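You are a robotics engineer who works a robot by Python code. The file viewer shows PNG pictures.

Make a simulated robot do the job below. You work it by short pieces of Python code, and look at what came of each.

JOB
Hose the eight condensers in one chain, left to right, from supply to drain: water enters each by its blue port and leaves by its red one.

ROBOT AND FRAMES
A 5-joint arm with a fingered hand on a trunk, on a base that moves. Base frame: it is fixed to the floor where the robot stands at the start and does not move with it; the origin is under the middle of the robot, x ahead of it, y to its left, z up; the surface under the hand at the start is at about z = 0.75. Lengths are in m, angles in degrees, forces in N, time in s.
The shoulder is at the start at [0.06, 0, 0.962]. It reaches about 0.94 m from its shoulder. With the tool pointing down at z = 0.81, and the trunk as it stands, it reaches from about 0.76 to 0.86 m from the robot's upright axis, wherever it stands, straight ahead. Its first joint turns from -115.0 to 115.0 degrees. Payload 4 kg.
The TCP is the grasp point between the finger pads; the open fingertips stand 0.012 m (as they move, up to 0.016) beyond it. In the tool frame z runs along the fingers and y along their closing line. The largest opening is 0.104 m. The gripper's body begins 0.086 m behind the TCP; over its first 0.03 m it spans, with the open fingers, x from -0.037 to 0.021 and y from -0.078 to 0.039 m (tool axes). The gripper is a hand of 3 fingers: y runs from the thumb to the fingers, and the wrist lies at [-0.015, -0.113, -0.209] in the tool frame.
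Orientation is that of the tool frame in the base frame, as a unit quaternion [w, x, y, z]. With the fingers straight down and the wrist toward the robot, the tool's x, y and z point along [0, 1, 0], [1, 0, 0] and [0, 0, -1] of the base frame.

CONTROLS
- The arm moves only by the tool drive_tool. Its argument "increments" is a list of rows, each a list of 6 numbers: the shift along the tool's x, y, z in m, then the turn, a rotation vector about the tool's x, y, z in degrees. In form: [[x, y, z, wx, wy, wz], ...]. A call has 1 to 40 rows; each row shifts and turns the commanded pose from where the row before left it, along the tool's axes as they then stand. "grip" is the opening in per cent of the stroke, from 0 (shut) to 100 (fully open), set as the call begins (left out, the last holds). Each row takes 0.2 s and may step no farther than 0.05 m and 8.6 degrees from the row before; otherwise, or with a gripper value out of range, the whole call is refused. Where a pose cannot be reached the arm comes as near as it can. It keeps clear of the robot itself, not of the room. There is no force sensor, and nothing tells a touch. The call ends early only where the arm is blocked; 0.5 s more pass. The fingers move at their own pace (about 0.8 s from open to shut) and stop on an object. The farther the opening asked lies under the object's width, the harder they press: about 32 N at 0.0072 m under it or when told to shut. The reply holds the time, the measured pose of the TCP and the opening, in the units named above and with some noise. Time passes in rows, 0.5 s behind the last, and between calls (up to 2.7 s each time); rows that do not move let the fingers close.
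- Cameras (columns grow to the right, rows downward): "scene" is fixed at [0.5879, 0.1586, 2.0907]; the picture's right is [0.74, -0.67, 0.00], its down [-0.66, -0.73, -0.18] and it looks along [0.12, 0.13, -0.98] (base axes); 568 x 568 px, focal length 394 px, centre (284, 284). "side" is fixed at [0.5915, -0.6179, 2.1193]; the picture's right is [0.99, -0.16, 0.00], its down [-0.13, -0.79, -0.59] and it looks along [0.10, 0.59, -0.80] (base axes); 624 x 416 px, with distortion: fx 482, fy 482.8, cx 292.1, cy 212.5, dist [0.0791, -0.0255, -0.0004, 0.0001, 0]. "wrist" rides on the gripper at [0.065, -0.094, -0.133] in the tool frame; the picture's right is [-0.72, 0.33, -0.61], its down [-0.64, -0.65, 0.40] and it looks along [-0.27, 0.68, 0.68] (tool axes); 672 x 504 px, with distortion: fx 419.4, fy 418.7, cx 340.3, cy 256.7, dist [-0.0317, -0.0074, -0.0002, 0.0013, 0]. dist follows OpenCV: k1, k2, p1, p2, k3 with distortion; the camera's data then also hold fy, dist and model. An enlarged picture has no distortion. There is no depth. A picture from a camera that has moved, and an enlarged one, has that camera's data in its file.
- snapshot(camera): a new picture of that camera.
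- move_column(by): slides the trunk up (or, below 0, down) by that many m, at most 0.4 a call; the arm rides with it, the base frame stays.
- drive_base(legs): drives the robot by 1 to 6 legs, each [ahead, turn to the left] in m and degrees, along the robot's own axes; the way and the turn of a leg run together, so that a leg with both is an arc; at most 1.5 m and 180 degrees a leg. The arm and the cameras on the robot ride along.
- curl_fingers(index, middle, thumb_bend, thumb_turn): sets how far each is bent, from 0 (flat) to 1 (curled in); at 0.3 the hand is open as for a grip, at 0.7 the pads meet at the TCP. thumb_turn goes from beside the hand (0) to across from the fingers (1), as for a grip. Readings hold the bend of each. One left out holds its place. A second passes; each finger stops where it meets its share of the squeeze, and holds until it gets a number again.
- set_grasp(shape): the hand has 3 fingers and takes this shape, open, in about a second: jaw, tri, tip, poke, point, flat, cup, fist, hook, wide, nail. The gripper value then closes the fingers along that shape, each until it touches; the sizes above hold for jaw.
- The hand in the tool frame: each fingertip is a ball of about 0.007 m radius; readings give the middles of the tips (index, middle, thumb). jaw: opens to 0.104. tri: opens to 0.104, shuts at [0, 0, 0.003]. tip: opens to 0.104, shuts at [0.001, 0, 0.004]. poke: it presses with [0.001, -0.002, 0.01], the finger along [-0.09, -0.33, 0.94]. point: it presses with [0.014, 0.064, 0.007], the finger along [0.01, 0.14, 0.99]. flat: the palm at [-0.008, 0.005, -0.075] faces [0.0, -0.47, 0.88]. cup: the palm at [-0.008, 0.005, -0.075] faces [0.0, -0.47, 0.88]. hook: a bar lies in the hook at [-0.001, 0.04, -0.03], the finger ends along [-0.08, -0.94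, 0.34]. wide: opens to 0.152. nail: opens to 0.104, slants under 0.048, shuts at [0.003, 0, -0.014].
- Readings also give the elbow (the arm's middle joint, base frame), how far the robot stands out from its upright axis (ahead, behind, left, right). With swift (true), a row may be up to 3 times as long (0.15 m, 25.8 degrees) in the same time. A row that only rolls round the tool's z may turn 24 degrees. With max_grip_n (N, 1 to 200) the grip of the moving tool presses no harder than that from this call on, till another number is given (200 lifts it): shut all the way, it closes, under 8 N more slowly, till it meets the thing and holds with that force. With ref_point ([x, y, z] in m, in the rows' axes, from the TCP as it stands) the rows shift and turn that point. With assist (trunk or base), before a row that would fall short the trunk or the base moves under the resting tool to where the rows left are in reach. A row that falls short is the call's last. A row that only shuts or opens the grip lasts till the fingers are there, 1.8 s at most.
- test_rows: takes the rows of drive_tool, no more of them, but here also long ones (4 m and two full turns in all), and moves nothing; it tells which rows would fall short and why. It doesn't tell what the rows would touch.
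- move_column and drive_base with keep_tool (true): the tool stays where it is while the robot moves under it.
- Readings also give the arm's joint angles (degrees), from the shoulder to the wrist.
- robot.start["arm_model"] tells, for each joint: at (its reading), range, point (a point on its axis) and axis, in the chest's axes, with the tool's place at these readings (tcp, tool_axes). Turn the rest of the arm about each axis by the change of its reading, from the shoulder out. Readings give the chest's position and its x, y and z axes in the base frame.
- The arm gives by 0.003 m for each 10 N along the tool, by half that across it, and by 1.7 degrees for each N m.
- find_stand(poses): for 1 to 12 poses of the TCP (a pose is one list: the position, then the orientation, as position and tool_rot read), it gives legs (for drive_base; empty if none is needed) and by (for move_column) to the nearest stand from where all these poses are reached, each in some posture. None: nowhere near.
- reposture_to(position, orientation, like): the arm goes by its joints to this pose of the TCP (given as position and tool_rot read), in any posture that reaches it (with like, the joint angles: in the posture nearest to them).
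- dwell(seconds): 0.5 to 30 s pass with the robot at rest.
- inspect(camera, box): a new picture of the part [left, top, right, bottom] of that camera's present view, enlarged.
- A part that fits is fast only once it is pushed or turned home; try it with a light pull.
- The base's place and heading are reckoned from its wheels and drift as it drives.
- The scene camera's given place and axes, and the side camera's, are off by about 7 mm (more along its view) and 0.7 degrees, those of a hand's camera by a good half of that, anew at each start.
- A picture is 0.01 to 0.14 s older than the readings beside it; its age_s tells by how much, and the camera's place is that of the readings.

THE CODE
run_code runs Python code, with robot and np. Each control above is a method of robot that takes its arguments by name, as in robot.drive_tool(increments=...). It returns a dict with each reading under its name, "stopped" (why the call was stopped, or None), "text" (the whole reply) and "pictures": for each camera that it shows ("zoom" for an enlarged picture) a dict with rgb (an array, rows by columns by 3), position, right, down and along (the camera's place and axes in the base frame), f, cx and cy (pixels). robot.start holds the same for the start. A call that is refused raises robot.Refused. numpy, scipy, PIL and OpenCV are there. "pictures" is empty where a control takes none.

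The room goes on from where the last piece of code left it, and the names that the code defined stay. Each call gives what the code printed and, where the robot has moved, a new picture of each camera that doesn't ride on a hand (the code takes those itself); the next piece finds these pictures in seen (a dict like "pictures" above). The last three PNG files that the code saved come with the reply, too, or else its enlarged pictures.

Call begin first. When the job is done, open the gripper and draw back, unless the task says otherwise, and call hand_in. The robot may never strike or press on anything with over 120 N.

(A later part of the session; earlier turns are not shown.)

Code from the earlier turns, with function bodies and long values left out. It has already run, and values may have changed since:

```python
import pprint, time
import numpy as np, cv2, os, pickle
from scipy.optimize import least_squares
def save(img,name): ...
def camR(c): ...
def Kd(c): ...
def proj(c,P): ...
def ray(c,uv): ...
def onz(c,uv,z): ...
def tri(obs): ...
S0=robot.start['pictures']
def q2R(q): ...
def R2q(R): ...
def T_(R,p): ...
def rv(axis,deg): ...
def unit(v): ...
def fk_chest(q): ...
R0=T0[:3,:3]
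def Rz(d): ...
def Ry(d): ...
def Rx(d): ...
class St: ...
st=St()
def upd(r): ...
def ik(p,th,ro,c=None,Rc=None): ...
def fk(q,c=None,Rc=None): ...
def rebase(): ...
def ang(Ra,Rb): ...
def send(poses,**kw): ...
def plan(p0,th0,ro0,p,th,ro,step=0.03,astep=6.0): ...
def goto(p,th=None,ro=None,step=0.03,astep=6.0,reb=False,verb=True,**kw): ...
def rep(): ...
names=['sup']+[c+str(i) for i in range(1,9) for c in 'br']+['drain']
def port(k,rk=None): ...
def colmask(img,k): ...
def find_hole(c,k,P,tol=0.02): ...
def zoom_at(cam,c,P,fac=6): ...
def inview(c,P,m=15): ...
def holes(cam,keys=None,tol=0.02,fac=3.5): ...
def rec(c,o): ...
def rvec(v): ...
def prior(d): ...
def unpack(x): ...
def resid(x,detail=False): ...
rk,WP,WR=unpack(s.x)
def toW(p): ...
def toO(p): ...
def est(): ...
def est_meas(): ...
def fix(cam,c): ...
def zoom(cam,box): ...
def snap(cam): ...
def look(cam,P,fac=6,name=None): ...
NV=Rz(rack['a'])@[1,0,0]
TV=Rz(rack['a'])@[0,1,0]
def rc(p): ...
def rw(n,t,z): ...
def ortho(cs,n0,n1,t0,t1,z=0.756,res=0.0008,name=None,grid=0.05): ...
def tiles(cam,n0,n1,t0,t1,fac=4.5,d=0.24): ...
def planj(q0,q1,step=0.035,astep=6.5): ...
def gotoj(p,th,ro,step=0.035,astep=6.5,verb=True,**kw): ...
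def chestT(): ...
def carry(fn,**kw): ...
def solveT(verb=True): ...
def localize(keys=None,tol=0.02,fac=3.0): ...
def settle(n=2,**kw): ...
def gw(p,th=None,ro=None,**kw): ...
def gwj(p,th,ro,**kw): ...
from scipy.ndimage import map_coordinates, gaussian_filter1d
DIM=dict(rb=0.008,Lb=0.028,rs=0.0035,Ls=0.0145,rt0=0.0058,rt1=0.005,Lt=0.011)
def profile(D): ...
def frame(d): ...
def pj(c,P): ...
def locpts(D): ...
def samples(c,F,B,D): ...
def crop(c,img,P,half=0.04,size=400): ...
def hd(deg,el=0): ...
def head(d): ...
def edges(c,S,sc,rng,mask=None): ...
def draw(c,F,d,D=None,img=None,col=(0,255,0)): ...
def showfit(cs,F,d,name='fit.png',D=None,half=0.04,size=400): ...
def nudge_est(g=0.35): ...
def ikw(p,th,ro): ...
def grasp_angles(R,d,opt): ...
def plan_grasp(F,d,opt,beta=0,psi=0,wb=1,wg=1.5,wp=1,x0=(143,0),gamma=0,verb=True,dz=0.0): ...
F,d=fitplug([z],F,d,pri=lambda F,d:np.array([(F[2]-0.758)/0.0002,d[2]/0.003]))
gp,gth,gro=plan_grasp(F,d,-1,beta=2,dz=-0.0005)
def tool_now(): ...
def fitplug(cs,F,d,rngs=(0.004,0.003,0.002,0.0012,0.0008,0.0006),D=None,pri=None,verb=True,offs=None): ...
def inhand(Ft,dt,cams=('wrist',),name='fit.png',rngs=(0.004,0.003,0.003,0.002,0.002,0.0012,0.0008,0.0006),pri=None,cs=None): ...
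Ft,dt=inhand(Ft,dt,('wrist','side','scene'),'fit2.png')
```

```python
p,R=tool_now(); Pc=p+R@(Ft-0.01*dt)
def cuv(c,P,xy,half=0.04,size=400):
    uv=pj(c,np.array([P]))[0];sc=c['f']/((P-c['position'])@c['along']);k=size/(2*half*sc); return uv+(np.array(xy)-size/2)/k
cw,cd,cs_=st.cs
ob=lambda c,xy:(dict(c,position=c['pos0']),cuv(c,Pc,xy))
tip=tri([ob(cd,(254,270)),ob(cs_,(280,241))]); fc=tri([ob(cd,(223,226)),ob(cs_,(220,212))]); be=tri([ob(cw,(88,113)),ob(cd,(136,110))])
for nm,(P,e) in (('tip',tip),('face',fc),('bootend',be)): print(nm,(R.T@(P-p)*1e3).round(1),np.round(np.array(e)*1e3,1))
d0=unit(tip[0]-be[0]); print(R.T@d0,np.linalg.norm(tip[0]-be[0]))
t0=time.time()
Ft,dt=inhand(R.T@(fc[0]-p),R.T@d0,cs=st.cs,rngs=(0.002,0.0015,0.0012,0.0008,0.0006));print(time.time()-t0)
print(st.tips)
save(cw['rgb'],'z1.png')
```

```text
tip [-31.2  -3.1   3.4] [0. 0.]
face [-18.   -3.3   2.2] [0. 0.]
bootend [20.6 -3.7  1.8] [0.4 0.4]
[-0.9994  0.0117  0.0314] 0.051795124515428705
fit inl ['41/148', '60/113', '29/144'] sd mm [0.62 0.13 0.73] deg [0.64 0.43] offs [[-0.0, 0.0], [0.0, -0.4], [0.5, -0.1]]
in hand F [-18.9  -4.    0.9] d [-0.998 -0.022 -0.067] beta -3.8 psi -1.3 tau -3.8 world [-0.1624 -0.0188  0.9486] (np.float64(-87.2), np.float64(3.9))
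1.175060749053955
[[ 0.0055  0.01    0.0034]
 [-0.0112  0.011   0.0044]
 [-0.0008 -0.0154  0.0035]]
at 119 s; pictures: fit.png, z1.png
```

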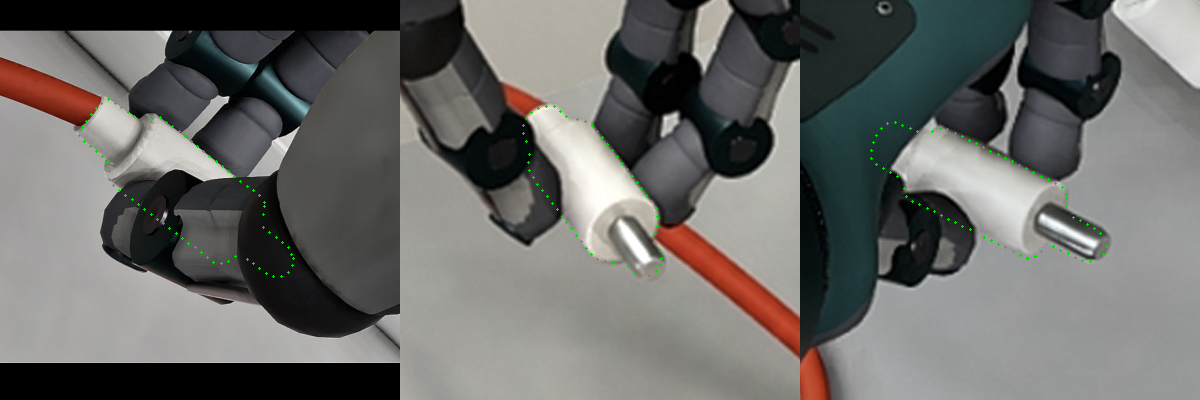

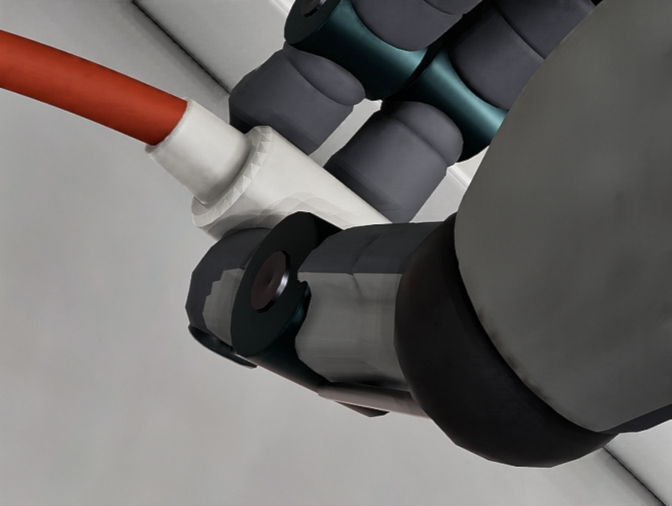

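```python
def solids():
    D=DIM; return [(-D['Lb']+0.0005,0,D['rb']),(-D['Lb']-D['Lt'],-D['Lb'],D['rt1']),(0,D['Ls']-0.001,D['rs']),(-D['Lb']-D['Lt']-0.015,-D['Lb']-D['Lt'],0.0035)]
def model_edges(cam_l):
    """edge samples in the plug's frame for a camera at cam_l: points, tangents, outward vec, kind (0 white outline,1 inner rim,2 stem)"""
    D=DIM;X=[];Tn=[];Ou=[];K=[]
    rho=np.hypot(cam_l[1],cam_l[2]);p0=np.arctan2(cam_l[2],cam_l[1])
    for (s0,r0,s1,r1,k) in [(-0.0005,D['rb'],-D['Lb']+0.0015,D['rb'],0),(-D['Lb']-0.0005,D['rt0'],-D['Lb']-D['Lt']+0.0003,D['rt1'],0),(0.0005,D['rs'],D['Ls']-0.003,D['rs'],2)]:
        for sg in (-1,1):
            ph=p0+sg*np.arccos(r0/rho);u=np.array([0,np.cos(ph),np.sin(ph)])
            for w in np.linspace(0,1,int(abs(s1-s0)/0.0009)+1):
                X.append(np.array([s0+(s1-s0)*w,0,0])+u*(r0+(r1-r0)*w));Tn.append(np.array([s1-s0,0,0])+u*(r1-r0));Ou.append(u);K.append(k)
    for (s,r,face,k) in [(0,D['rb'],1,0),(-D['Lb']+0.0006,D['rb']-0.0003,-1,0),(-D['Lb']-D['Lt'],D['rt1'],-1,0),(0.0001,D['rs'],0,1),(D['Ls']-0.0006,D['rs']*0.68,1,2)]:
        for ph in np.linspace(0,2*np.pi,int(2*np.pi*r/0.0009),endpoint=False):
            u=np.array([0,np.cos(ph),np.sin(ph)]);x=np.array([s,0,0])+r*u;v=cam_l-x
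            sv=u@v>0; fv=face*v[0]>0
            if face==0:
                if not(sv and v[0]>0): continue
                kk=1
            else:
                if not(sv or fv): continue
                kk=k if sv!=fv else 1
                if kk==1 and (k==2 or (face<0 and r>0.006)): continue
            X.append(x);Tn.append(np.array([0,-u[2],u[1]]));Ou.append(u if (fv and not sv) else np.array([face or -1.,0,0]));K.append(kk)
    X,Tn,Ou,K=map(np.array,(X,Tn,Ou,K))
    V=cam_l-X;V/=np.linalg.norm(V,axis=1)[:,None];ts=np.arange(0.0006,0.05,0.0005)
    Q=X[:,None]+ts[None,:,None]*V[:,None];rr=np.hypot(Q[...,1],Q[...,2]);hid=np.zeros(len(X),bool)
    for s0,s1,r in solids(): hid|=((Q[...,0]>s0+0.0002)&(Q[...,0]<s1-0.0002)&(rr<r-0.0003)).any(1)
    return X[~hid],Tn[~hid],Ou[~hid],K[~hid]
def prep(c):
    if 'lab' not in c:
        lab=cv2.cvtColor(c['rgb'].astype(np.float32)/255,cv2.COLOR_RGB2Lab)*np.array([2.55,2.0,2.0],np.float32)
        lab=cv2.GaussianBlur(lab,(0,0),0.9); c['lab']=lab
        c['gx']=cv2.Sobel(lab,cv2.CV_32F,1,0,ksize=3)/8; c['gy']=cv2.Sobel(lab,cv2.CV_32F,0,1,ksize=3)/8
def rm(im,Q): return cv2.remap(im,Q[...,0].astype(np.float32),Q[...,1].astype(np.float32),cv2.INTER_LINEAR)
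cw=st.cs[0]
THUMB=np.array([[(u-cw['cx'])/cw['f'],(v-cw['cy'])/cw['f']] for u,v in [(183,300),(190,262),(228,225),(262,222),(300,207),(340,222),(410,218),(452,208),(470,150),(530,55),(600,0),(900,0),(900,700),(560,470),(400,420),(230,370),(187,340)]],np.float32)
def lin(c,F,B,rng,thumb=True):
    prep(c);X,Tn,Ou,K=model_edges(B.T@(c['position']-F));W=F+X@B.T
    P=pj(c,W);T2=pj(c,W+1e-4*(Tn/np.linalg.norm(Tn,axis=1)[:,None])@B.T)-P;T2/=np.linalg.norm(T2,axis=1)[:,None]+1e-12
    N=np.c_[T2[:,1],-T2[:,0]];N*=np.sign(((pj(c,W+1e-4*Ou@B.T)-P)*N).sum(1)+1e-12)[:,None]
    sc=c['f']/((F-c['position'])@c['along']);ts=np.arange(-rng*sc,rng*sc+.01,0.5)
    Q=P[:,None]+ts[None,:,None]*N[:,None];gn=0;gt=0
    for a in (-1,0,1):
        Qa=Q+a*0.0003*sc*T2[:,None];gx,gy=rm(c['gx'],Qa),rm(c['gy'],Qa)
        gn=gn+(gx*N[:,0,None,None]+gy*N[:,1,None,None])/3;gt=gt+(gx*T2[:,0,None,None]+gy*T2[:,1,None,None])/3
    m=np.linalg.norm(gn,axis=-1);mt=np.linalg.norm(gt,axis=-1)
    pk=np.zeros_like(m,bool);pk[:,1:-1]=(m[:,1:-1]>=m[:,:-2])&(m[:,1:-1]>m[:,2:])
    s=np.clip((m-0.7)/(m+2.5),0,1)*np.exp(-(mt/(m+1e-6)/0.3)**2)*pk
    ins=rm(c['lab'],Q-max(2.0,0.0005*sc)*N[:,None])
    white=np.clip((ins[...,0]-c.get('wmin',115))/30,0,1)*(np.hypot(ins[...,1],ins[...,2])<35)
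    s*=np.where((K==0)[:,None],white*np.where(gn[...,0]<0,1,0.6),np.where((K==1)[:,None],0.6*(rm(c['lab'][...,0],Q)>80),0.5))
    H,Wd=c['lab'].shape[:2];s*=(Q[...,0]>3)&(Q[...,0]<Wd-4)&(Q[...,1]>3)&(Q[...,1]<H-4)
    if c['name']=='wrist' and thumb:
        mk=np.zeros((H,Wd),np.uint8);cv2.fillPoly(mk,[np.round(THUMB*c['f']+[c['cx'],c['cy']]).astype(np.int32)],1);s*=rm(mk,Q)==0
    C0=-0.012*B[:,0]+F;J=[]
    for v in np.eye(3): J.append(((pj(c,W+1e-4*v)-P)*N).sum(1)/1e-4)
    for v in (B[:,1],B[:,2]): J.append(((pj(c,W+1e-3*np.cross(v,W-C0))-P)*N).sum(1)/1e-3)
    for v in (c['right'],c['down']): J.append(((pj(c,W-1e-4*v)-P)*N).sum(1)/1e-4)
    return s,np.array(J).T,ts,sc
from scipy.ndimage import maximum_filter1d
def spread(s,sig):
    out=s.copy()
    for k in range(1,int(3*sig)+1):
        w=np.exp(-0.5*(k/sig)**2);out[:,k:]=np.maximum(out[:,k:],w*s[:,:-k]);out[:,:-k]=np.maximum(out[:,:-k],w*s[:,k:])
    return out
RNG=np.random.default_rng(0)
def fitplug(cs,F,d,sp=0.002,sa=6,offs=None,pri=None,verb=True,thumb=True,**kw):
    """sp, sa: spread of the first guess (m, deg). pri(C,d)->cost, vectorised, C = point 12 mm behind the face"""
    F=np.array(F,float);d=unit(d);offs=np.array([0.0]*len(cs) if offs is None else offs);nc=len(cs)
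    for c in cs: c.setdefault('pos0',c['position'].copy()); c['position']=c['pos0'].copy()
    O=np.zeros((nc,2));Ci,di=F-0.012*d,d.copy()
    for k,sched in ((1.0,(0.7,0.7,0.6,0.5,0.5,0.4,0.4,0.3,0.3,0.25,0.25,0.2)),(0.35,(0.35,0.3,0.3,0.25,0.2,0.2,0.15,0.15,0.15,0.15)),(0.12,(0.15,)*8)):
        B=frame(d);Ls=[lin(c,F,B,max(0.0015,k*(3*sp+0.001*sa)),thumb) for c in cs];C=F-0.012*d
        mu=np.zeros(5+2*nc);Cv=np.diag((k*np.r_[[sp]*3,[np.radians(sa)]*2,np.repeat(offs,2)+1e-9])**2);cache={}
        for sg in sched:
            if sg not in cache: cache[sg]=[spread(L[0],max(sg*1e-3*L[3],0.7)*2) for L in Ls]
            x=mu+RNG.standard_normal((2500,len(mu)))@np.linalg.cholesky(Cv+1e-22*np.eye(len(mu))).T;x[0]=mu;scs=[]
            for i,(L,S) in enumerate(zip(Ls,cache[sg])):
                t=(np.c_[x[:,:5],x[:,5+2*i:7+2*i]]@L[1].T-L[2][0])*2;t=np.clip(t,0,S.shape[1]-1.001);i0=t.astype(int);fr=t-i0;a=np.arange(len(S))[None]
                scs.append((S[a,i0]*(1-fr)+S[a,i0+1]*fr).sum(1))
            Cn=C+x[:,:3];dn=d+np.cross(x[:,3,None]*B[:,1]+x[:,4,None]*B[:,2],d)
            cost=((Cn-Ci)**2).sum(1)/sp**2*0.3+((dn-di)**2).sum(1)/np.radians(sa)**2*0.3
            for i in range(nc):
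                if offs[i]>0: cost+=((O[i]+x[:,5+2*i:7+2*i])**2).sum(1)/offs[i]**2*0.5
            if pri: cost+=pri(Cn,dn)
            tot=np.sum(scs,0)-cost;e=np.argsort(-tot)[:120];w=np.log(121)-np.log(np.arange(1,121));w/=w.sum()
            dx=x[e]-mu;mu=w@x[e];Cv=0.25*Cv+0.75*(dx.T*w)@dx
        C=C+mu[:3];d=unit(d+np.cross(mu[3]*B[:,1]+mu[4]*B[:,2],d));F=C+0.012*d;O+=mu[5:].reshape(-1,2)
        for i,c in enumerate(cs): c['position']=c['pos0']+O[i,0]*c['right']+O[i,1]*c['down']
    st.score=float(tot[e[0]]);st.O=O
    if verb: print('fit score',[round(float(s[e[0]]),1) for s in scs],'offs',(O*1e3).round(1).tolist())
    return F,d
def showfit(cs,F,d,name='fit.png',half=0.04,size=400,**kw):
    ims=[]
    for c in cs:
        P=F-0.01*d; uv=pj(c,np.array([P]))[0];sc=c['f']/((P-c['position'])@c['along']);k=size/(2*half*sc)
        im=crop(c,c['rgb'],P,half,size);B=frame(d);X=model_edges(B.T@(c['position']-F))[0]
        for q in (pj(c,F+X[::2]@B.T)-uv)*k+size/2: cv2.circle(im,(int(round(q[0])),int(round(q[1]))),1,(0,220,0),-1)
        ims.append(im)
    if name: save(np.hstack(ims),name)
    return np.hstack(ims)
def inhand(Ft,dt,cams=('wrist',),name='fit.png',cs=None,**kw):
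    p,R=tool_now(); F=p+R@Ft; d=R@dt
    cs=cs or [look(c,F-0.012*d,3.2 if c=='wrist' else 7) for c in cams]
    F,d=fitplug(cs,F,d,offs=[0 if (c['name']=='wrist' or i==0) else 0.0012 for i,c in enumerate(cs)],**kw)
    if name: showfit(cs,F,d,name)
    Ft,dt=R.T@(F-p),R.T@d
    print('in hand F',(Ft*1e3).round(1),'beta %.1f psi %.1f tau %.1f'%(np.degrees(np.arcsin(dt[2])),np.degrees(np.arcsin(dt[1])),np.degrees(np.arcsin(dt@R0[2]))),'world',rc(F),head(d))
    st.cs=cs
    return Ft,dt
cs3=list(st.cs);t0=time.time()
for sub in ([0],[0],[1],[2],[0,1],[0,2],[0,1,2],[0,1,2]):
    Ft,dt=inhand(np.array([-0.018,-0.001,0.003]),unit([-1,-0.05,-0.05]),cs=[cs3[i] for i in sub])
print(time.time()-t0)
```

```text
fit score [31.8] offs [[0.0, -0.0]]
in hand F [-18.9  -1.8   3.7] beta -7.1 psi -3.3 tau -7.7 world [-0.1602 -0.0187  0.9458] (np.float64(-89.3), np.float64(7.1))
fit score [32.1] offs [[0.0, -0.0]]
in hand F [-18.9  -1.8   3.7] beta -7.2 psi -3.4 tau -7.8 world [-0.1602 -0.0187  0.9458] (np.float64(-89.4), np.float64(7.2))
fit score [57.1] offs [[-0.0, 0.0]]
in hand F [-17.3  -3.1   4.1] beta -1.7 psi -0.5 tau -1.6 world [-0.1617 -0.0171  0.9453] (np.float64(-86.5), np.float64(1.7))
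fit score [35.6] offs [[0.0, 0.0]]
in hand F [-16.5  -3.4   4. ] beta 4.3 psi 1.4 tau 4.3 world [-0.162  -0.0164  0.9454] (np.float64(-84.5), np.float64(-4.2))
fit score [29.0, 53.9] offs [[0.0, 0.0], [0.7, -0.7]]
in hand F [-17.4  -2.4   3.2] beta -2.2 psi 0.0 tau -1.7 world [-0.1609 -0.0172  0.9463] (np.float64(-85.9), np.float64(2.2))
fit score [30.5, 34.7] offs [[-0.0, 0.0], [0.7, -1.4]]
in hand F [-17.7  -1.9   3.5] beta -2.7 psi 0.1 tau -2.0 world [-0.1604 -0.0174  0.946 ] (np.float64(-85.8), np.float64(2.7))
fit score [26.0, 54.8, 35.2] offs [[-0.0, 0.0], [0.7, -0.1], [1.3, 0.0]]
in hand F [-19.4  -3.1   2.2] beta -1.9 psi -0.1 tau -1.6 world [-0.1615 -0.0193  0.9473] (np.float64(-86.0), np.float64(2.0))
fit score [25.9, 55.7, 34.4] offs [[-0.0, -0.0], [0.7, -0.2], [1.3, 0.1]]
in hand F [-19.4  -3.1   2.1] beta -1.9 psi -0.1 tau -1.6 world [-0.1615 -0.0192  0.9473] (np.float64(-86.1), np.float64(2.0))
12.880978345870972
at 119 s; pictures: fit.png
```

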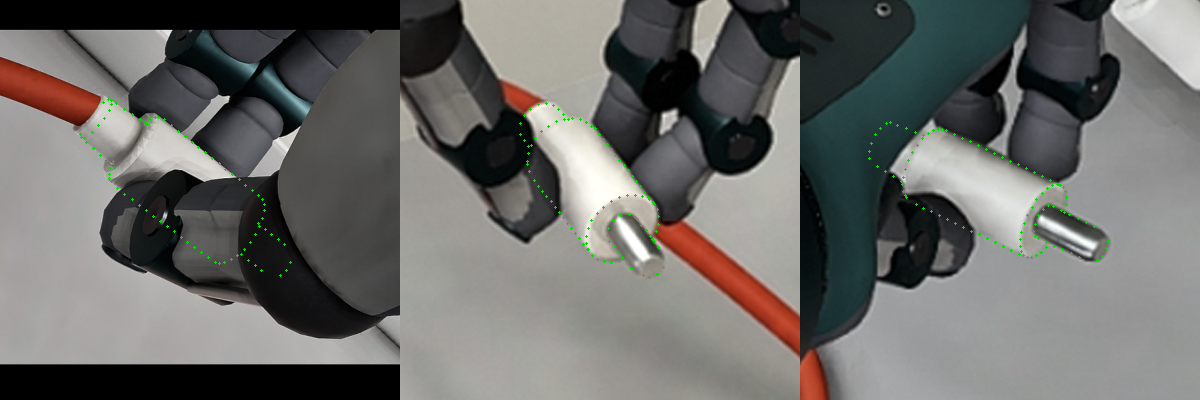

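```python
p,R=tool_now()
ims=[]
for sub in ([0],[1],[2]):
    Ft,dt=inhand(np.array([-0.018,-0.002,0.003]),unit([-1,0,0.0]),cs=[cs3[i] for i in sub],sp=0.003,sa=8)
    ims.append(showfit([cs3[sub[0]]],p+R@Ft,R@dt,None,half=0.03,size=600))
save(np.hstack(ims),'fit.png')
print(WP,cs3[0]['rgb'].shape,cs3[0]['f'])
```

```text
fit score [31.0] offs [[-0.0, 0.0]]
in hand F [-18.9  -1.9   3.6] beta -7.2 psi -3.4 tau -7.8 world [-0.1603 -0.0187  0.9459] (np.float64(-89.4), np.float64(7.2))
fit score [56.0] offs [[-0.0, -0.0]]
in hand F [-17.7  -3.3   3.7] beta -1.7 psi -0.5 tau -1.6 world [-0.1618 -0.0175  0.9458] (np.float64(-86.5), np.float64(1.7))
fit score [35.6] offs [[-0.0, -0.0]]
in hand F [-16.8  -3.5   3.3] beta 4.3 psi 1.2 tau 4.1 world [-0.162  -0.0167  0.9461] (np.float64(-84.8), np.float64(-4.3))
[ 0.0689 -0.0964 -0.131 ] (506, 672, 3) 1327.1
at 119 s; pictures: fit.png
```

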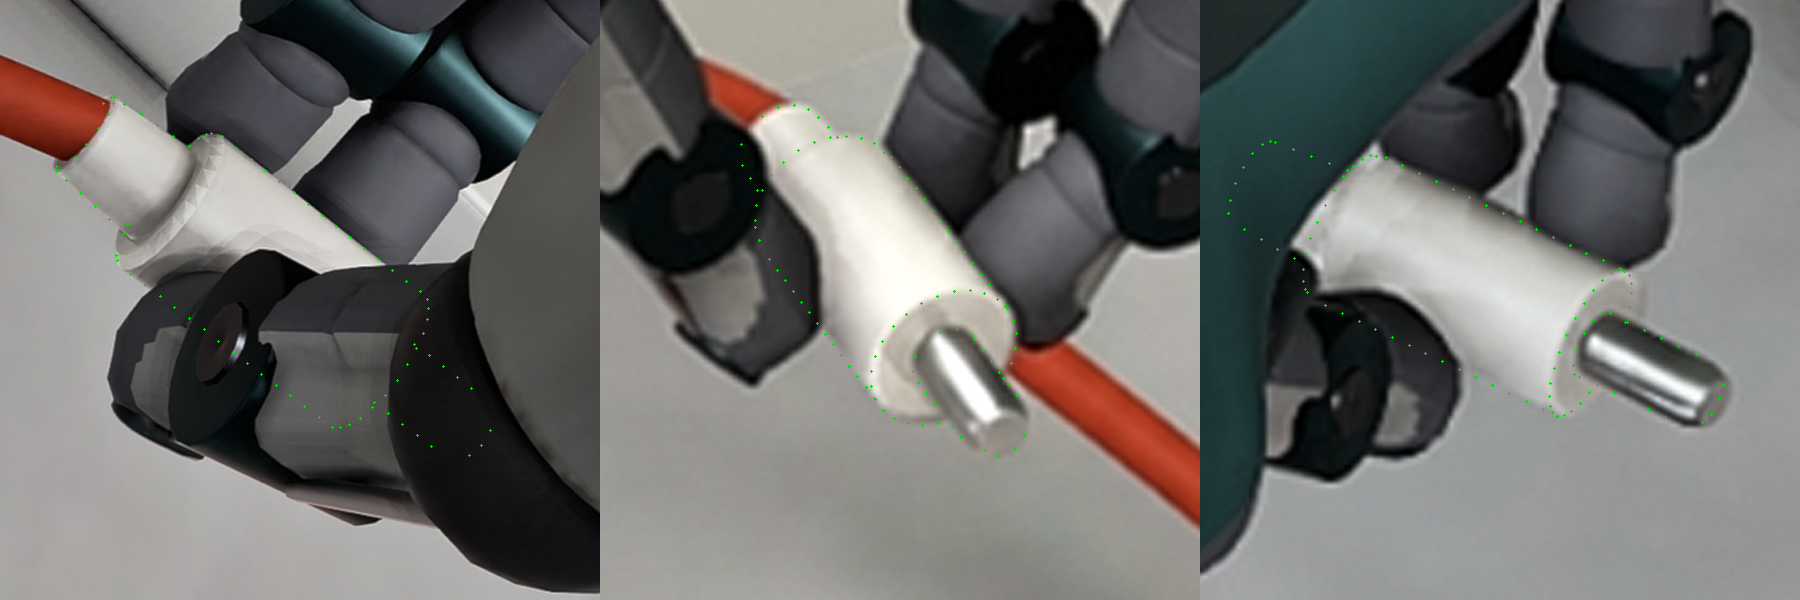

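```python
def fuse(cs,fits,soff,pri=None):
    def f(x):
        C=x[:3];d=unit(x[3:]);res=[(np.linalg.norm(x[3:])-1)*10]
        for c,(F1,d1),so in zip(cs,fits,soff):
            C1=F1-0.012*d1;v=unit(C1-c['position']);e=C-C1;m=unit(np.cross(v,d1));b=np.cross(m,d1)
            sd=0.0012 if c['name']=='wrist' else 0.008
            res+=list((e-(e@v)*v)/so)+[e@v/np.hypot(sd,so),d@m/np.radians(0.5 if c['name']=='wrist' else 0.7),d@b/np.radians(4)]
        if pri: res+=list(pri(C,d))
        return np.array(res)
    s=least_squares(f,np.r_[fits[0][0]-0.012*fits[0][1],fits[0][1]],x_scale=[1e-3]*3+[.02]*3,loss='soft_l1',f_scale=2)
    d=unit(s.x[3:]);return s.x[:3]+0.012*d,d
def multifit(cs,F,d,soff=None,sp=0.003,sa=8,name='fit.png',pri=None,verb=True,minscore=18,**kw):
    soff=soff or [0.0002 if c['name']=='wrist' else 0.0012 for c in cs]
    fits=[];sc=[]
    for c in cs: fits.append(fitplug([c],F,d,sp,sa,verb=False,**kw));sc.append(st.score)
    use=[i for i in range(len(cs)) if sc[i]>minscore] or [int(np.argmax(sc))]
    F2,d2=fuse([cs[i] for i in use],[fits[i] for i in use],[soff[i] for i in use],pri)
    if verb:
        for c,(F1,d1),s_ in zip(cs,fits,sc):
            v=unit(F1-c['position']);e=(F1-0.012*d1)-(F2-0.012*d2)
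            print('  %s score %.0f off %.1f mm depth %.1f mm, in-view angle %.1f'%(c['name'],s_,np.linalg.norm(e-(e@v)*v)*1e3,e@v*1e3,np.degrees(d2@unit(np.cross(v,d1)))))
    if name: save(np.hstack([showfit([c],*f_,None) for c,f_ in zip(cs,fits)]),name)
    st.fits=fits;st.scores=sc
    return F2,d2
def inhand(Ft,dt,cams=('wrist',),cs=None,**kw):
    p,R=tool_now(); F=p+R@Ft; d=R@dt
    cs=cs or [look(c,F-0.012*d,3.2 if c=='wrist' else 7) for c in cams]
    F,d=multifit(cs,F,d,**kw)
    Ft,dt=R.T@(F-p),R.T@d
    print('in hand F',(Ft*1e3).round(1),'beta %.1f psi %.1f tau %.1f'%(np.degrees(np.arcsin(dt[2])),np.degrees(np.arcsin(dt[1])),np.degrees(np.arcsin(dt@R0[2]))),'world',rc(F),head(d))
    st.cs=cs
    return Ft,dt
Ft,dt=inhand(np.array([-0.018,-0.002,0.003]),unit([-1,0,0.0]),cs=cs3)
def solve_plug(Ft,dt,F,d,x0):
    def f(x):
        p=x[2:];R=ikw(p,x[0],x[1])[0];return np.r_[(p+R@Ft-F)*1e3,(R@dt-d)*100]
    s=least_squares(f,np.r_[x0,F],x_scale=[1,1,.001,.001,.001]);R,q,ok=ikw(s.x[2:],s.x[0],s.x[1])
    return s.x[2:],s.x[0],s.x[1],q,ok and s.cost<0.01
gw(rw(-0.17,0.0,1.05),143,0,step=0.02)
p_,th_,ro_,q_,ok=solve_plug(Ft,dt,port('sup')-0.15*NV,NV,(180,-90));print(th_,ro_,q_,ok,solve_plug(Ft,dt,port('sup'),NV,(180,-90))[3:])
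gw(p_,th_,ro_,astep=4);settle(4)
look('side',rw(-0.2,0.0,0.93),2.6,'z1.png');look('scene',rw(-0.2,0.0,0.93),3.5,'z2.png');
```

```text
wrist score 30 off 0.1 mm depth 2.2 mm, in-view angle 0.2
  side score 56 off 1.0 mm depth 0.6 mm, in-view angle -0.5
  scene score 35 off 2.0 mm depth -0.4 mm, in-view angle 0.2
in hand F [-18.1  -2.4   2.9] beta -2.1 psi -0.1 tau -1.8 world [-0.1609 -0.0179  0.9465] (np.float64(-86.1), np.float64(2.2))
t 120.4 p [0.5861 0.6691 1.05  ] err mm [-1.5  0.2 -0.2] fk [-0.3  0.6 -0.3] ang [-0.2 -0.  -0.2] q [ 16.2  14.1 132.1  -3.4  -0.2] gap 0.0091
181.81832634487776 -78.63305670555913 [ 10.0682  29.3781   0.     101.39     0.      51.0502 -78.6331] True (array([ 12.4692,  54.0011,   0.    ,  57.4765,   0.    ,  70.3287, -81.0352]), np.True_)
t 125.4 p [0.588  0.6733 1.0519] err mm [-0.3 -0.1 -0.3] fk [-0.5  0.3  0.6] ang [ 0.1 -0.1 -0.2] q [ 10.   29.3 101.4  51.2 -78.7] gap 0.0098
at 127 s; pictures: scene, side, fit.png, z1.png, z2.png
```

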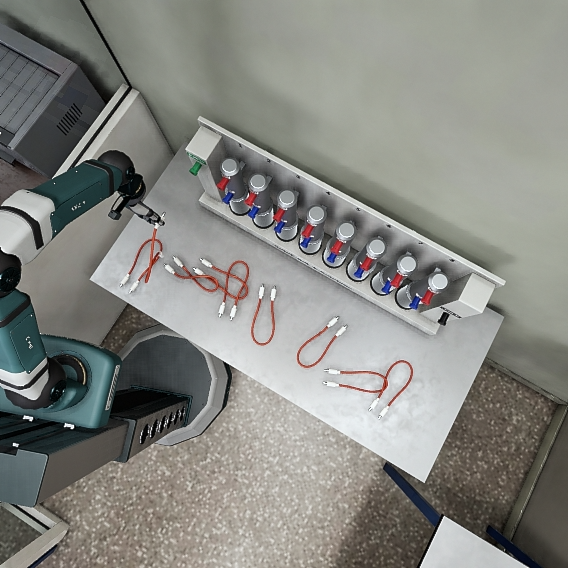

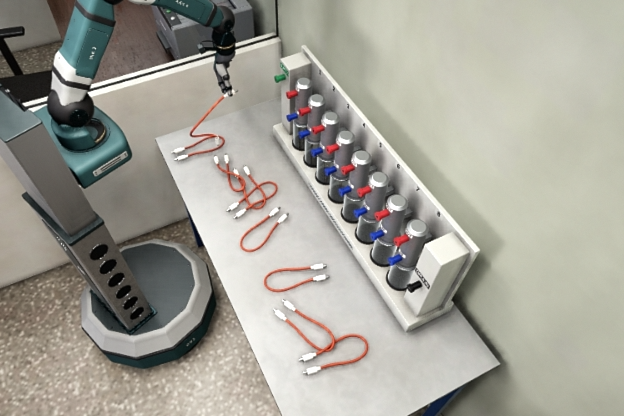

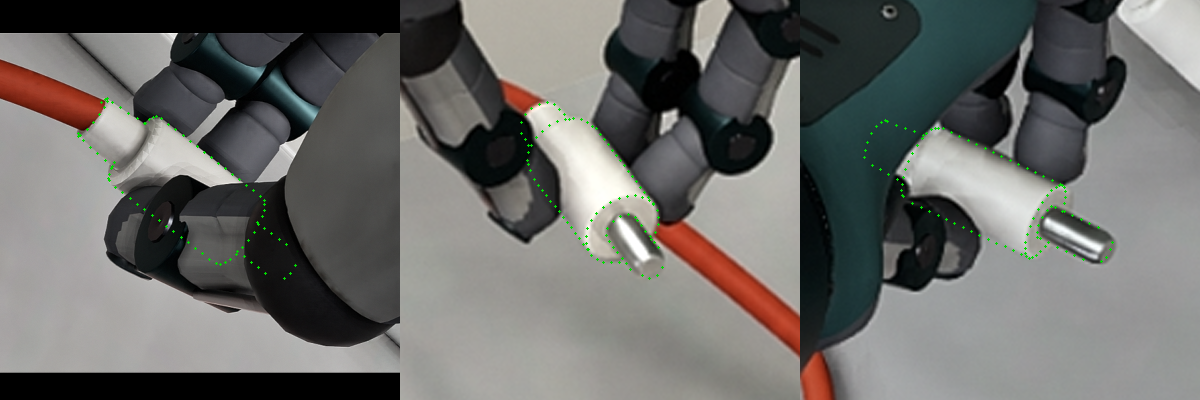

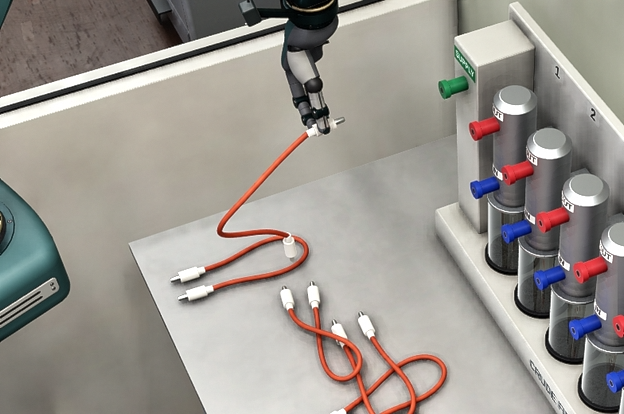

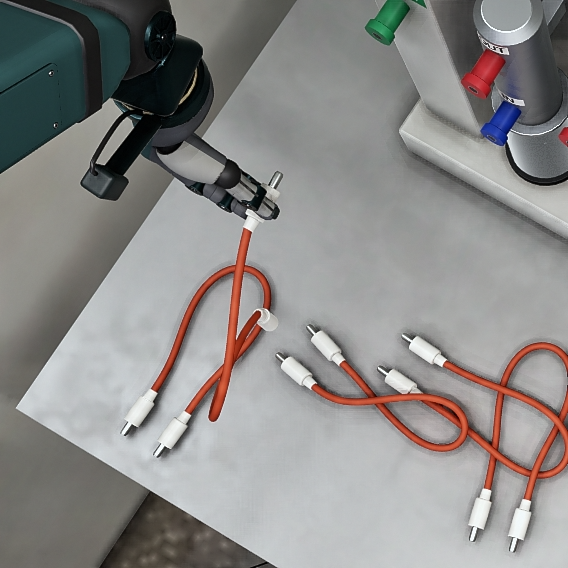

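```python
def cmdW(): return toW(st.cp),st.T[:3,:3]@st.cR
def register(keys,fac=3.0):
    """wrist camera pose from the holes in view -> correction applied to later wrist pictures (until the arm moves)"""
    c,o=holes('wrist',keys,0.008,fac)
    p0,R0_=c['position'],camR(c);tp,tR=c['tool']
    def f(x):
        R=tR@rvec(x[3:]);p=tp+x[:3];res=[]
        for k,(n,D) in o.items():
            X=(R@WR).T@(port(k)-(p+R@WP));res+=list((n-X[:2]/X[2])/0.0005)
        return np.r_[res,x[:3]/0.001,x[3:]/np.radians(0.15)]
    s=least_squares(f,np.zeros(6),loss='soft_l1',x_scale=[1e-3]*6)
    print('  reg',list(o),(np.array([s.x[:3]@NV,s.x[:3]@TV,s.x[2]])*1e3).round(1),np.degrees(s.x[3:]).round(2),'cost %.1f'%s.cost)
    R=tR@rvec(s.x[3:]);p=tp+s.x[:3]
    return p,R,c,o
def setpose(c,p,R):
    c['tool']=(p,R);Rc=R@WR;c['position']=p+R@WP;c['right'],c['down'],c['along']=Rc[:,0],Rc[:,1],Rc[:,2];c.pop('pos0',None);return c
def near_keys(k,n=2):
    t=rc(port(k))[1];return [m for m in names if abs(rc(port(m))[1]-t)<0.092*n+0.01 and m not in USED]
USED=set()
def measure(k,cams=('wrist','side','scene'),reg=True,sp=0.002,sa=6,name='fit.png',**kw):
    pc,Rc_=cmdW();F=pc+Rc_@st.Ft;d=Rc_@st.dt;cs=[];so=[]
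    if reg: p,R,c,o=register(near_keys(k));st.wfull=c
    for cam in cams:
        z=look(cam,F-0.008*d,3.2 if cam=='wrist' else 7)
        if cam=='wrist' and reg: setpose(z,p,R)
        cs.append(z);so.append(0.0003 if cam!='wrist' else (0.0003 if reg and len(o)>=1 else 0.001))
    F,d=multifit(cs,F,d,so,sp,sa,name,**kw);st.cs=cs
    st.Ft,st.dt=Rc_.T@(F-pc),Rc_.T@d;dt=st.dt
    e=F+0.014*d-port(k)
    print('tip rel port (n,t,z) mm',np.round([e@NV*1e3,e@TV*1e3,e[2]*1e3],1),'dir',head(d),'| hand F',(st.Ft*1e3).round(1),'beta %.1f psi %.1f tau %.1f'%(np.degrees(np.arcsin(dt[2])),np.degrees(np.arcsin(dt[1])),np.degrees(np.arcsin(dt@R0[2]))),'gap',st.gap)
    return F,d
def place(F,d=None,step=0.01,astep=4,verb=False,**kw):
    d=NV if d is None else d
    p_,th_,ro_,q_,ok=solve_plug(st.Ft,st.dt,F,d,(st.cth,st.cro))
    if not ok: raise ValueError(f'no pose {th_} {ro_} {q_}')
    return gw(p_,th_,ro_,step=step,astep=astep,verb=verb,**kw)
zs=look('scene',rw(-0.2,0.0,0.93),3.5);zd=look('side',rw(-0.2,0.0,0.93),2.6)
print('free plug',rc(tri([(zs,(268,320)),(zd,(289,245))])[0]),'loop',rc(tri([(zs,(214,420)),(zd,(219,233))])[0]))
st.Ft,st.dt=Ft,dt
measure('sup',name='fit0.png')
place(port('sup')-0.06*NV,step=0.015);place(port('sup')-0.026*NV);settle();rep()
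measure('sup');save(st.wfull['rgb'],'w.png')
look('side',port('sup')-0.03*NV,4,'z1.png');
```

```text
free plug [-0.2294  0.0315  0.8414] loop [-0.3321 -0.0279  0.9628]
  reg [] [0. 0. 0.] [0. 0. 0.] cost 0.0
  wrist score 10 off 1.5 mm depth 4.6 mm, in-view angle -4.3
  side score 30 off 0.4 mm depth 0.7 mm, in-view angle -0.3
  scene score 34 off 0.4 mm depth 1.0 mm, in-view angle 0.3
tip rel port (n,t,z) mm [-138.9    5.2    8.2] dir (np.float64(12.5), np.float64(15.4)) | hand F [-15.8  -3.3  -1.9] beta -21.9 psi 0.2 tau -17.3 gap 0.0098
t 136.6 p [0.7093 0.7109 1.0527] err mm [ 0.3 -0.7  1. ] fk [-0.   0.6  1.2] ang [-0.  -0.1  0.1] q [ 12.5  68.9  32.   96.3 -68.3] gap 0.0001
  reg [] [0. 0. 0.] [0. 0. 0.] cost 0.0
  wrist score 1 off 1.4 mm depth 1.2 mm, in-view angle 3.9
  side score 1 off 3.7 mm depth -0.8 mm, in-view angle 3.4
  scene score 2 off 0.0 mm depth 0.0 mm, in-view angle -0.0
tip rel port (n,t,z) mm [-11.9   0.7   0.3] dir (np.float64(-2.8), np.float64(-1.4)) | hand F [-15.4  -2.7  -3.2] beta -19.0 psi -1.0 tau -15.7 gap 0.0001
at 137 s; pictures: scene, side, fit.png, w.png, z1.png
```

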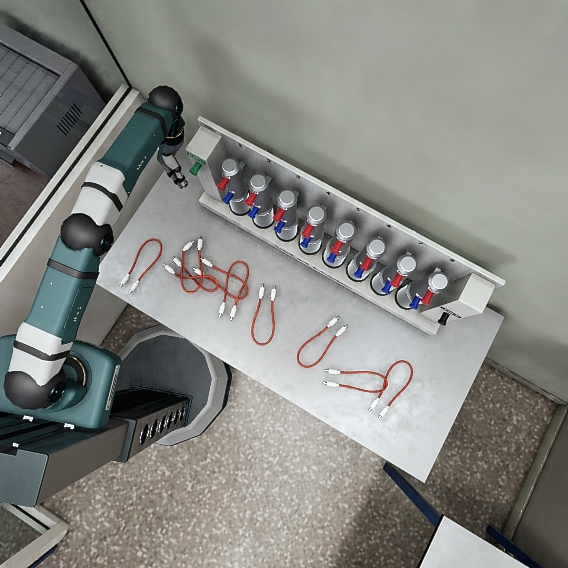

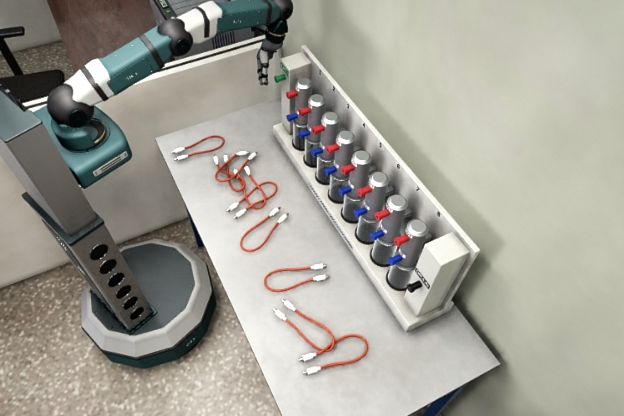

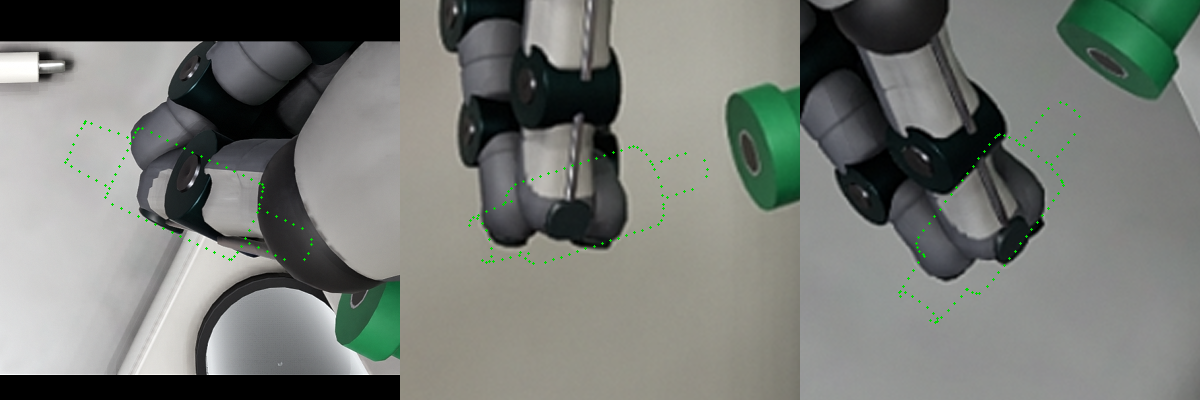

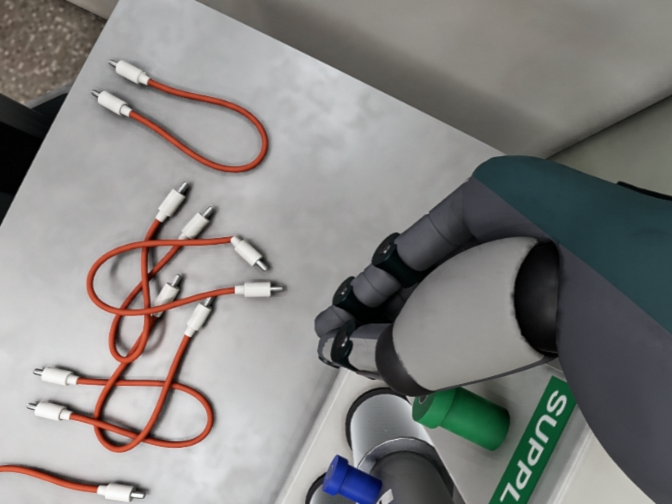

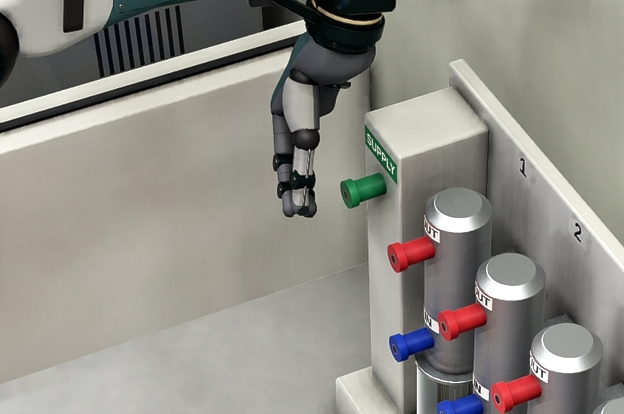

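```python
gw(rw(-0.12,0.0,1.06),175,-60,grip=30)
gw(rw(-0.2,-0.42,1.05),143,0)
cs=tiles('scene',-0.42,0.0,-0.4,0.2)
ortho(cs,-0.45,0.05,-0.45,0.25,res=0.0007,name='m1.png')
look('side',rw(-0.18,-0.06,0.76),4.5,'z1.png')
ims=[]
for sh,g in (('jaw',14),('tri',14),('tip',14),('nail',14)):
    upd(robot.set_grasp(shape=sh));settle(4,grip=g);print(sh,st.gap,st.r['bend'],(st.tips*1e3).round(1).tolist())
    z=look('side',toW(st.cp)+[0,0,0.03],8);ims.append(z['rgb'][:,130:500])
save(np.hstack(ims),'z2.png')
upd(robot.set_grasp(shape='jaw'));
```

```text
t 137.9 p [0.6354 0.6846 1.0618] err mm [0.  1.  1.6] fk [-0.   1.5  0.9] ang [-0.1 -0.   0.1] q [ 12.3  32.4  94.1  48.3 -59.8] gap 0.0319
t 142.4 p [0.6821 0.258  1.0503] err mm [ 0.3 -0.5  0.1] fk [0.7 0.2 1.2] ang [-0.2  0.2  0.1] q [ 62.7  27.3 110.4   5.1   0.2] gap 0.0319
jaw 0.0149 [0.65, 0.65, 0.65, 1.0] [[5.6, 14.0, 3.3], [-11.5, 13.2, 3.9], [0.3, -15.0, 3.6]]
tri 0.0151 [0.64, 0.65, 0.64, 1.0] [[8.4, 13.4, 4.4], [-8.6, 14.1, 4.1], [-0.2, -15.1, 3.1]]
tip 0.0133 [0.64, 0.93, 0.65, 1.0] [[1.3, 14.1, 4.4], [-8.8, -3.4, -47.7], [0.5, -16.0, 3.1]]
nail 0.0144 [0.73, 0.93, 0.5, 1.0] [[3.2, 13.5, -13.9], [-8.7, -4.5, -47.8], [1.6, -14.9, -15.4]]
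at 158 s; pictures: scene, side, m1.png, z1.png, z2.png
```

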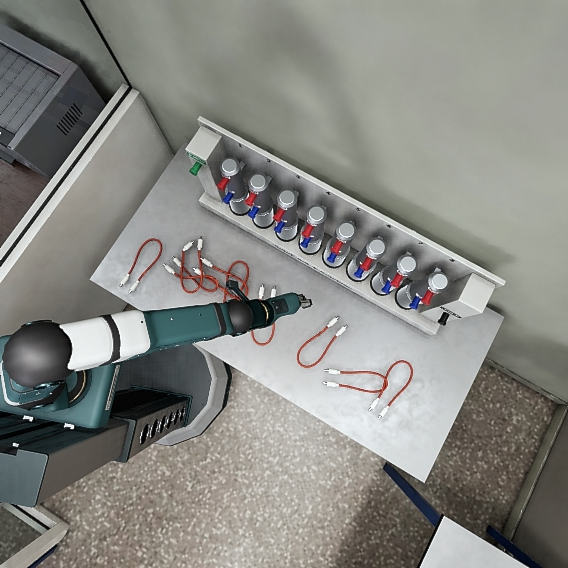

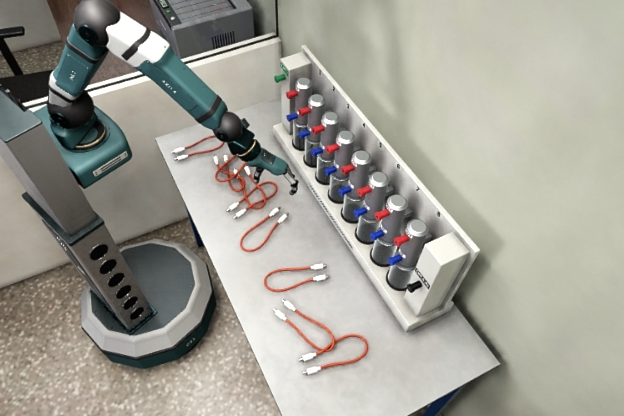

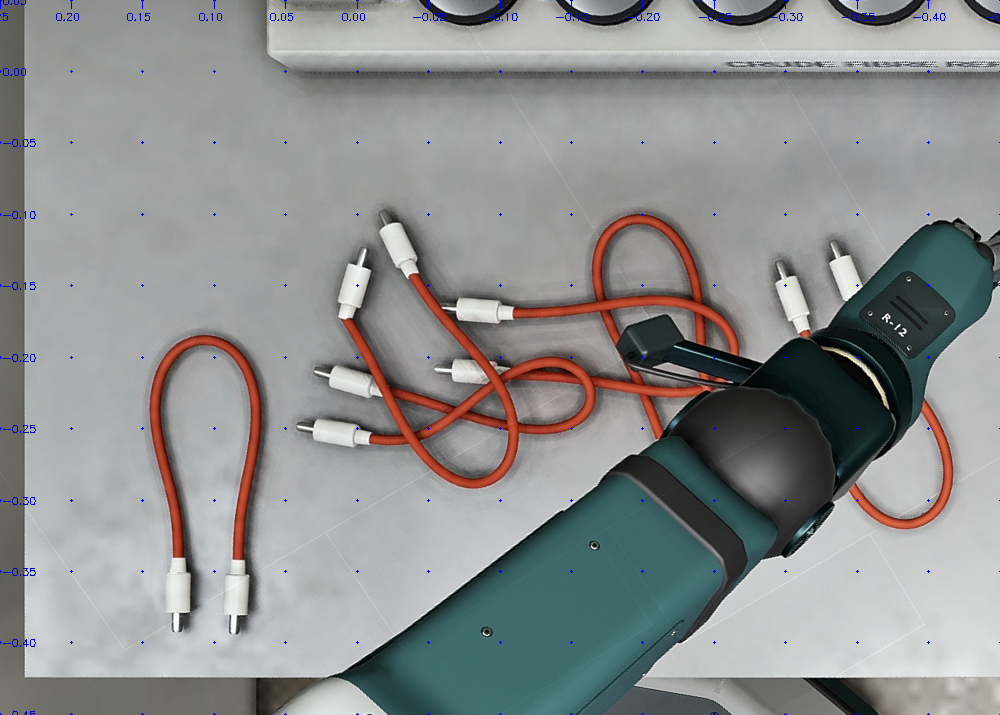

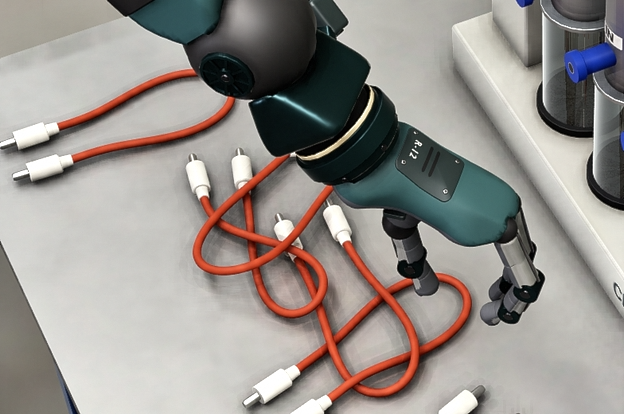

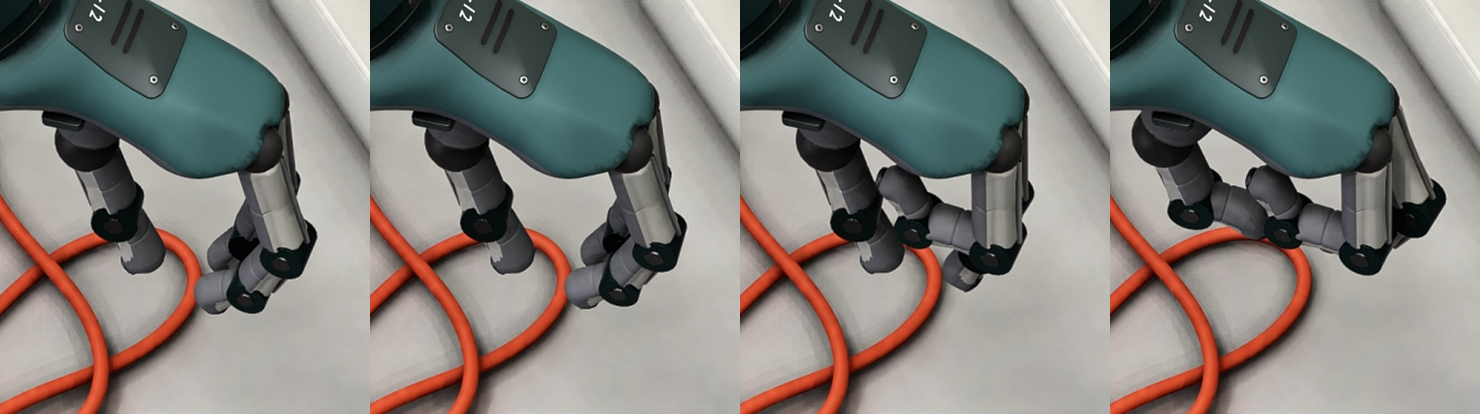

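```python
def redness(c):
    if 'red' not in c:
        f=c['rgb'].astype(np.float32); c['red']=((f[...,0]-f[...,2])/(f.sum(-1)+30)>0.2)&(f[...,1]>f[...,2]*1.08)
        c['dt']=cv2.distanceTransform(c['red'].astype(np.uint8),cv2.DIST_L2,5)
    return c['dt']
def hose_z(ca,cb,P,z0=0.75,z1=0.82):
    o=ca['position'];zs=np.arange(z0,z1,0.0005);Q=o+(P-o)[None]*((zs-o[2])/(P[2]-o[2]))[:,None]
    v=gaussian_filter1d(rm(redness(cb),pj(cb,Q)[None])[0],2)
    return [rc(Q[i]).round(4) for i in range(1,len(v)-1) if v[i]>v[i-1] and v[i]>=v[i+1] and v[i]>1.5]
gwj(rw(-0.3,0.2,1.1),150,0)
zs=look('scene',rw(-0.2,-0.06,0.76),6);zd=look('side',rw(-0.2,-0.06,0.76),6,'z1.png')
ortho([zs],-0.33,-0.07,-0.2,0.08,res=0.0004,name='m1.png',grid=0.02)
for n,t in [(-0.2885,-0.082),(-0.283,-0.096),(-0.284,-0.062),(-0.265,-0.109),(-0.265,-0.041),(-0.22,-0.1),(-0.2,-0.007),(-0.16,-0.054)]:
    print(n,t,hose_z(zs,zd,rw(n,t,0.756)))
```

```text
t 163.8 p [0.4033 0.8232 1.1006] err mm [-1.4  1.1  0.4] fk [-1.3 -0.2  0.4] ang [-0.3  0.   0. ] q [-14.6   2.  133.9  14.    0. ] gap 0.097
-0.2885 -0.082 [array([-0.2889, -0.0887,  0.778 ]), array([-0.2894, -0.0968,  0.8045])]
-0.283 -0.096 [array([-0.2835, -0.1026,  0.7785])]
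-0.284 -0.062 [array([-0.2839, -0.0612,  0.7535])]
-0.265 -0.109 [array([-0.2661, -0.1173,  0.785 ])]
-0.265 -0.041 [array([-0.2652, -0.0428,  0.7615]), array([-0.2668, -0.0573,  0.8045])]
-0.22 -0.1 [array([-0.2216, -0.1067,  0.779 ])]
-0.2 -0.007 [array([-0.2005, -0.009 ,  0.7615])]
-0.16 -0.054 [array([-0.1618, -0.0592,  0.772 ])]
at 164 s; pictures: scene, side, z1.png, m1.png
```

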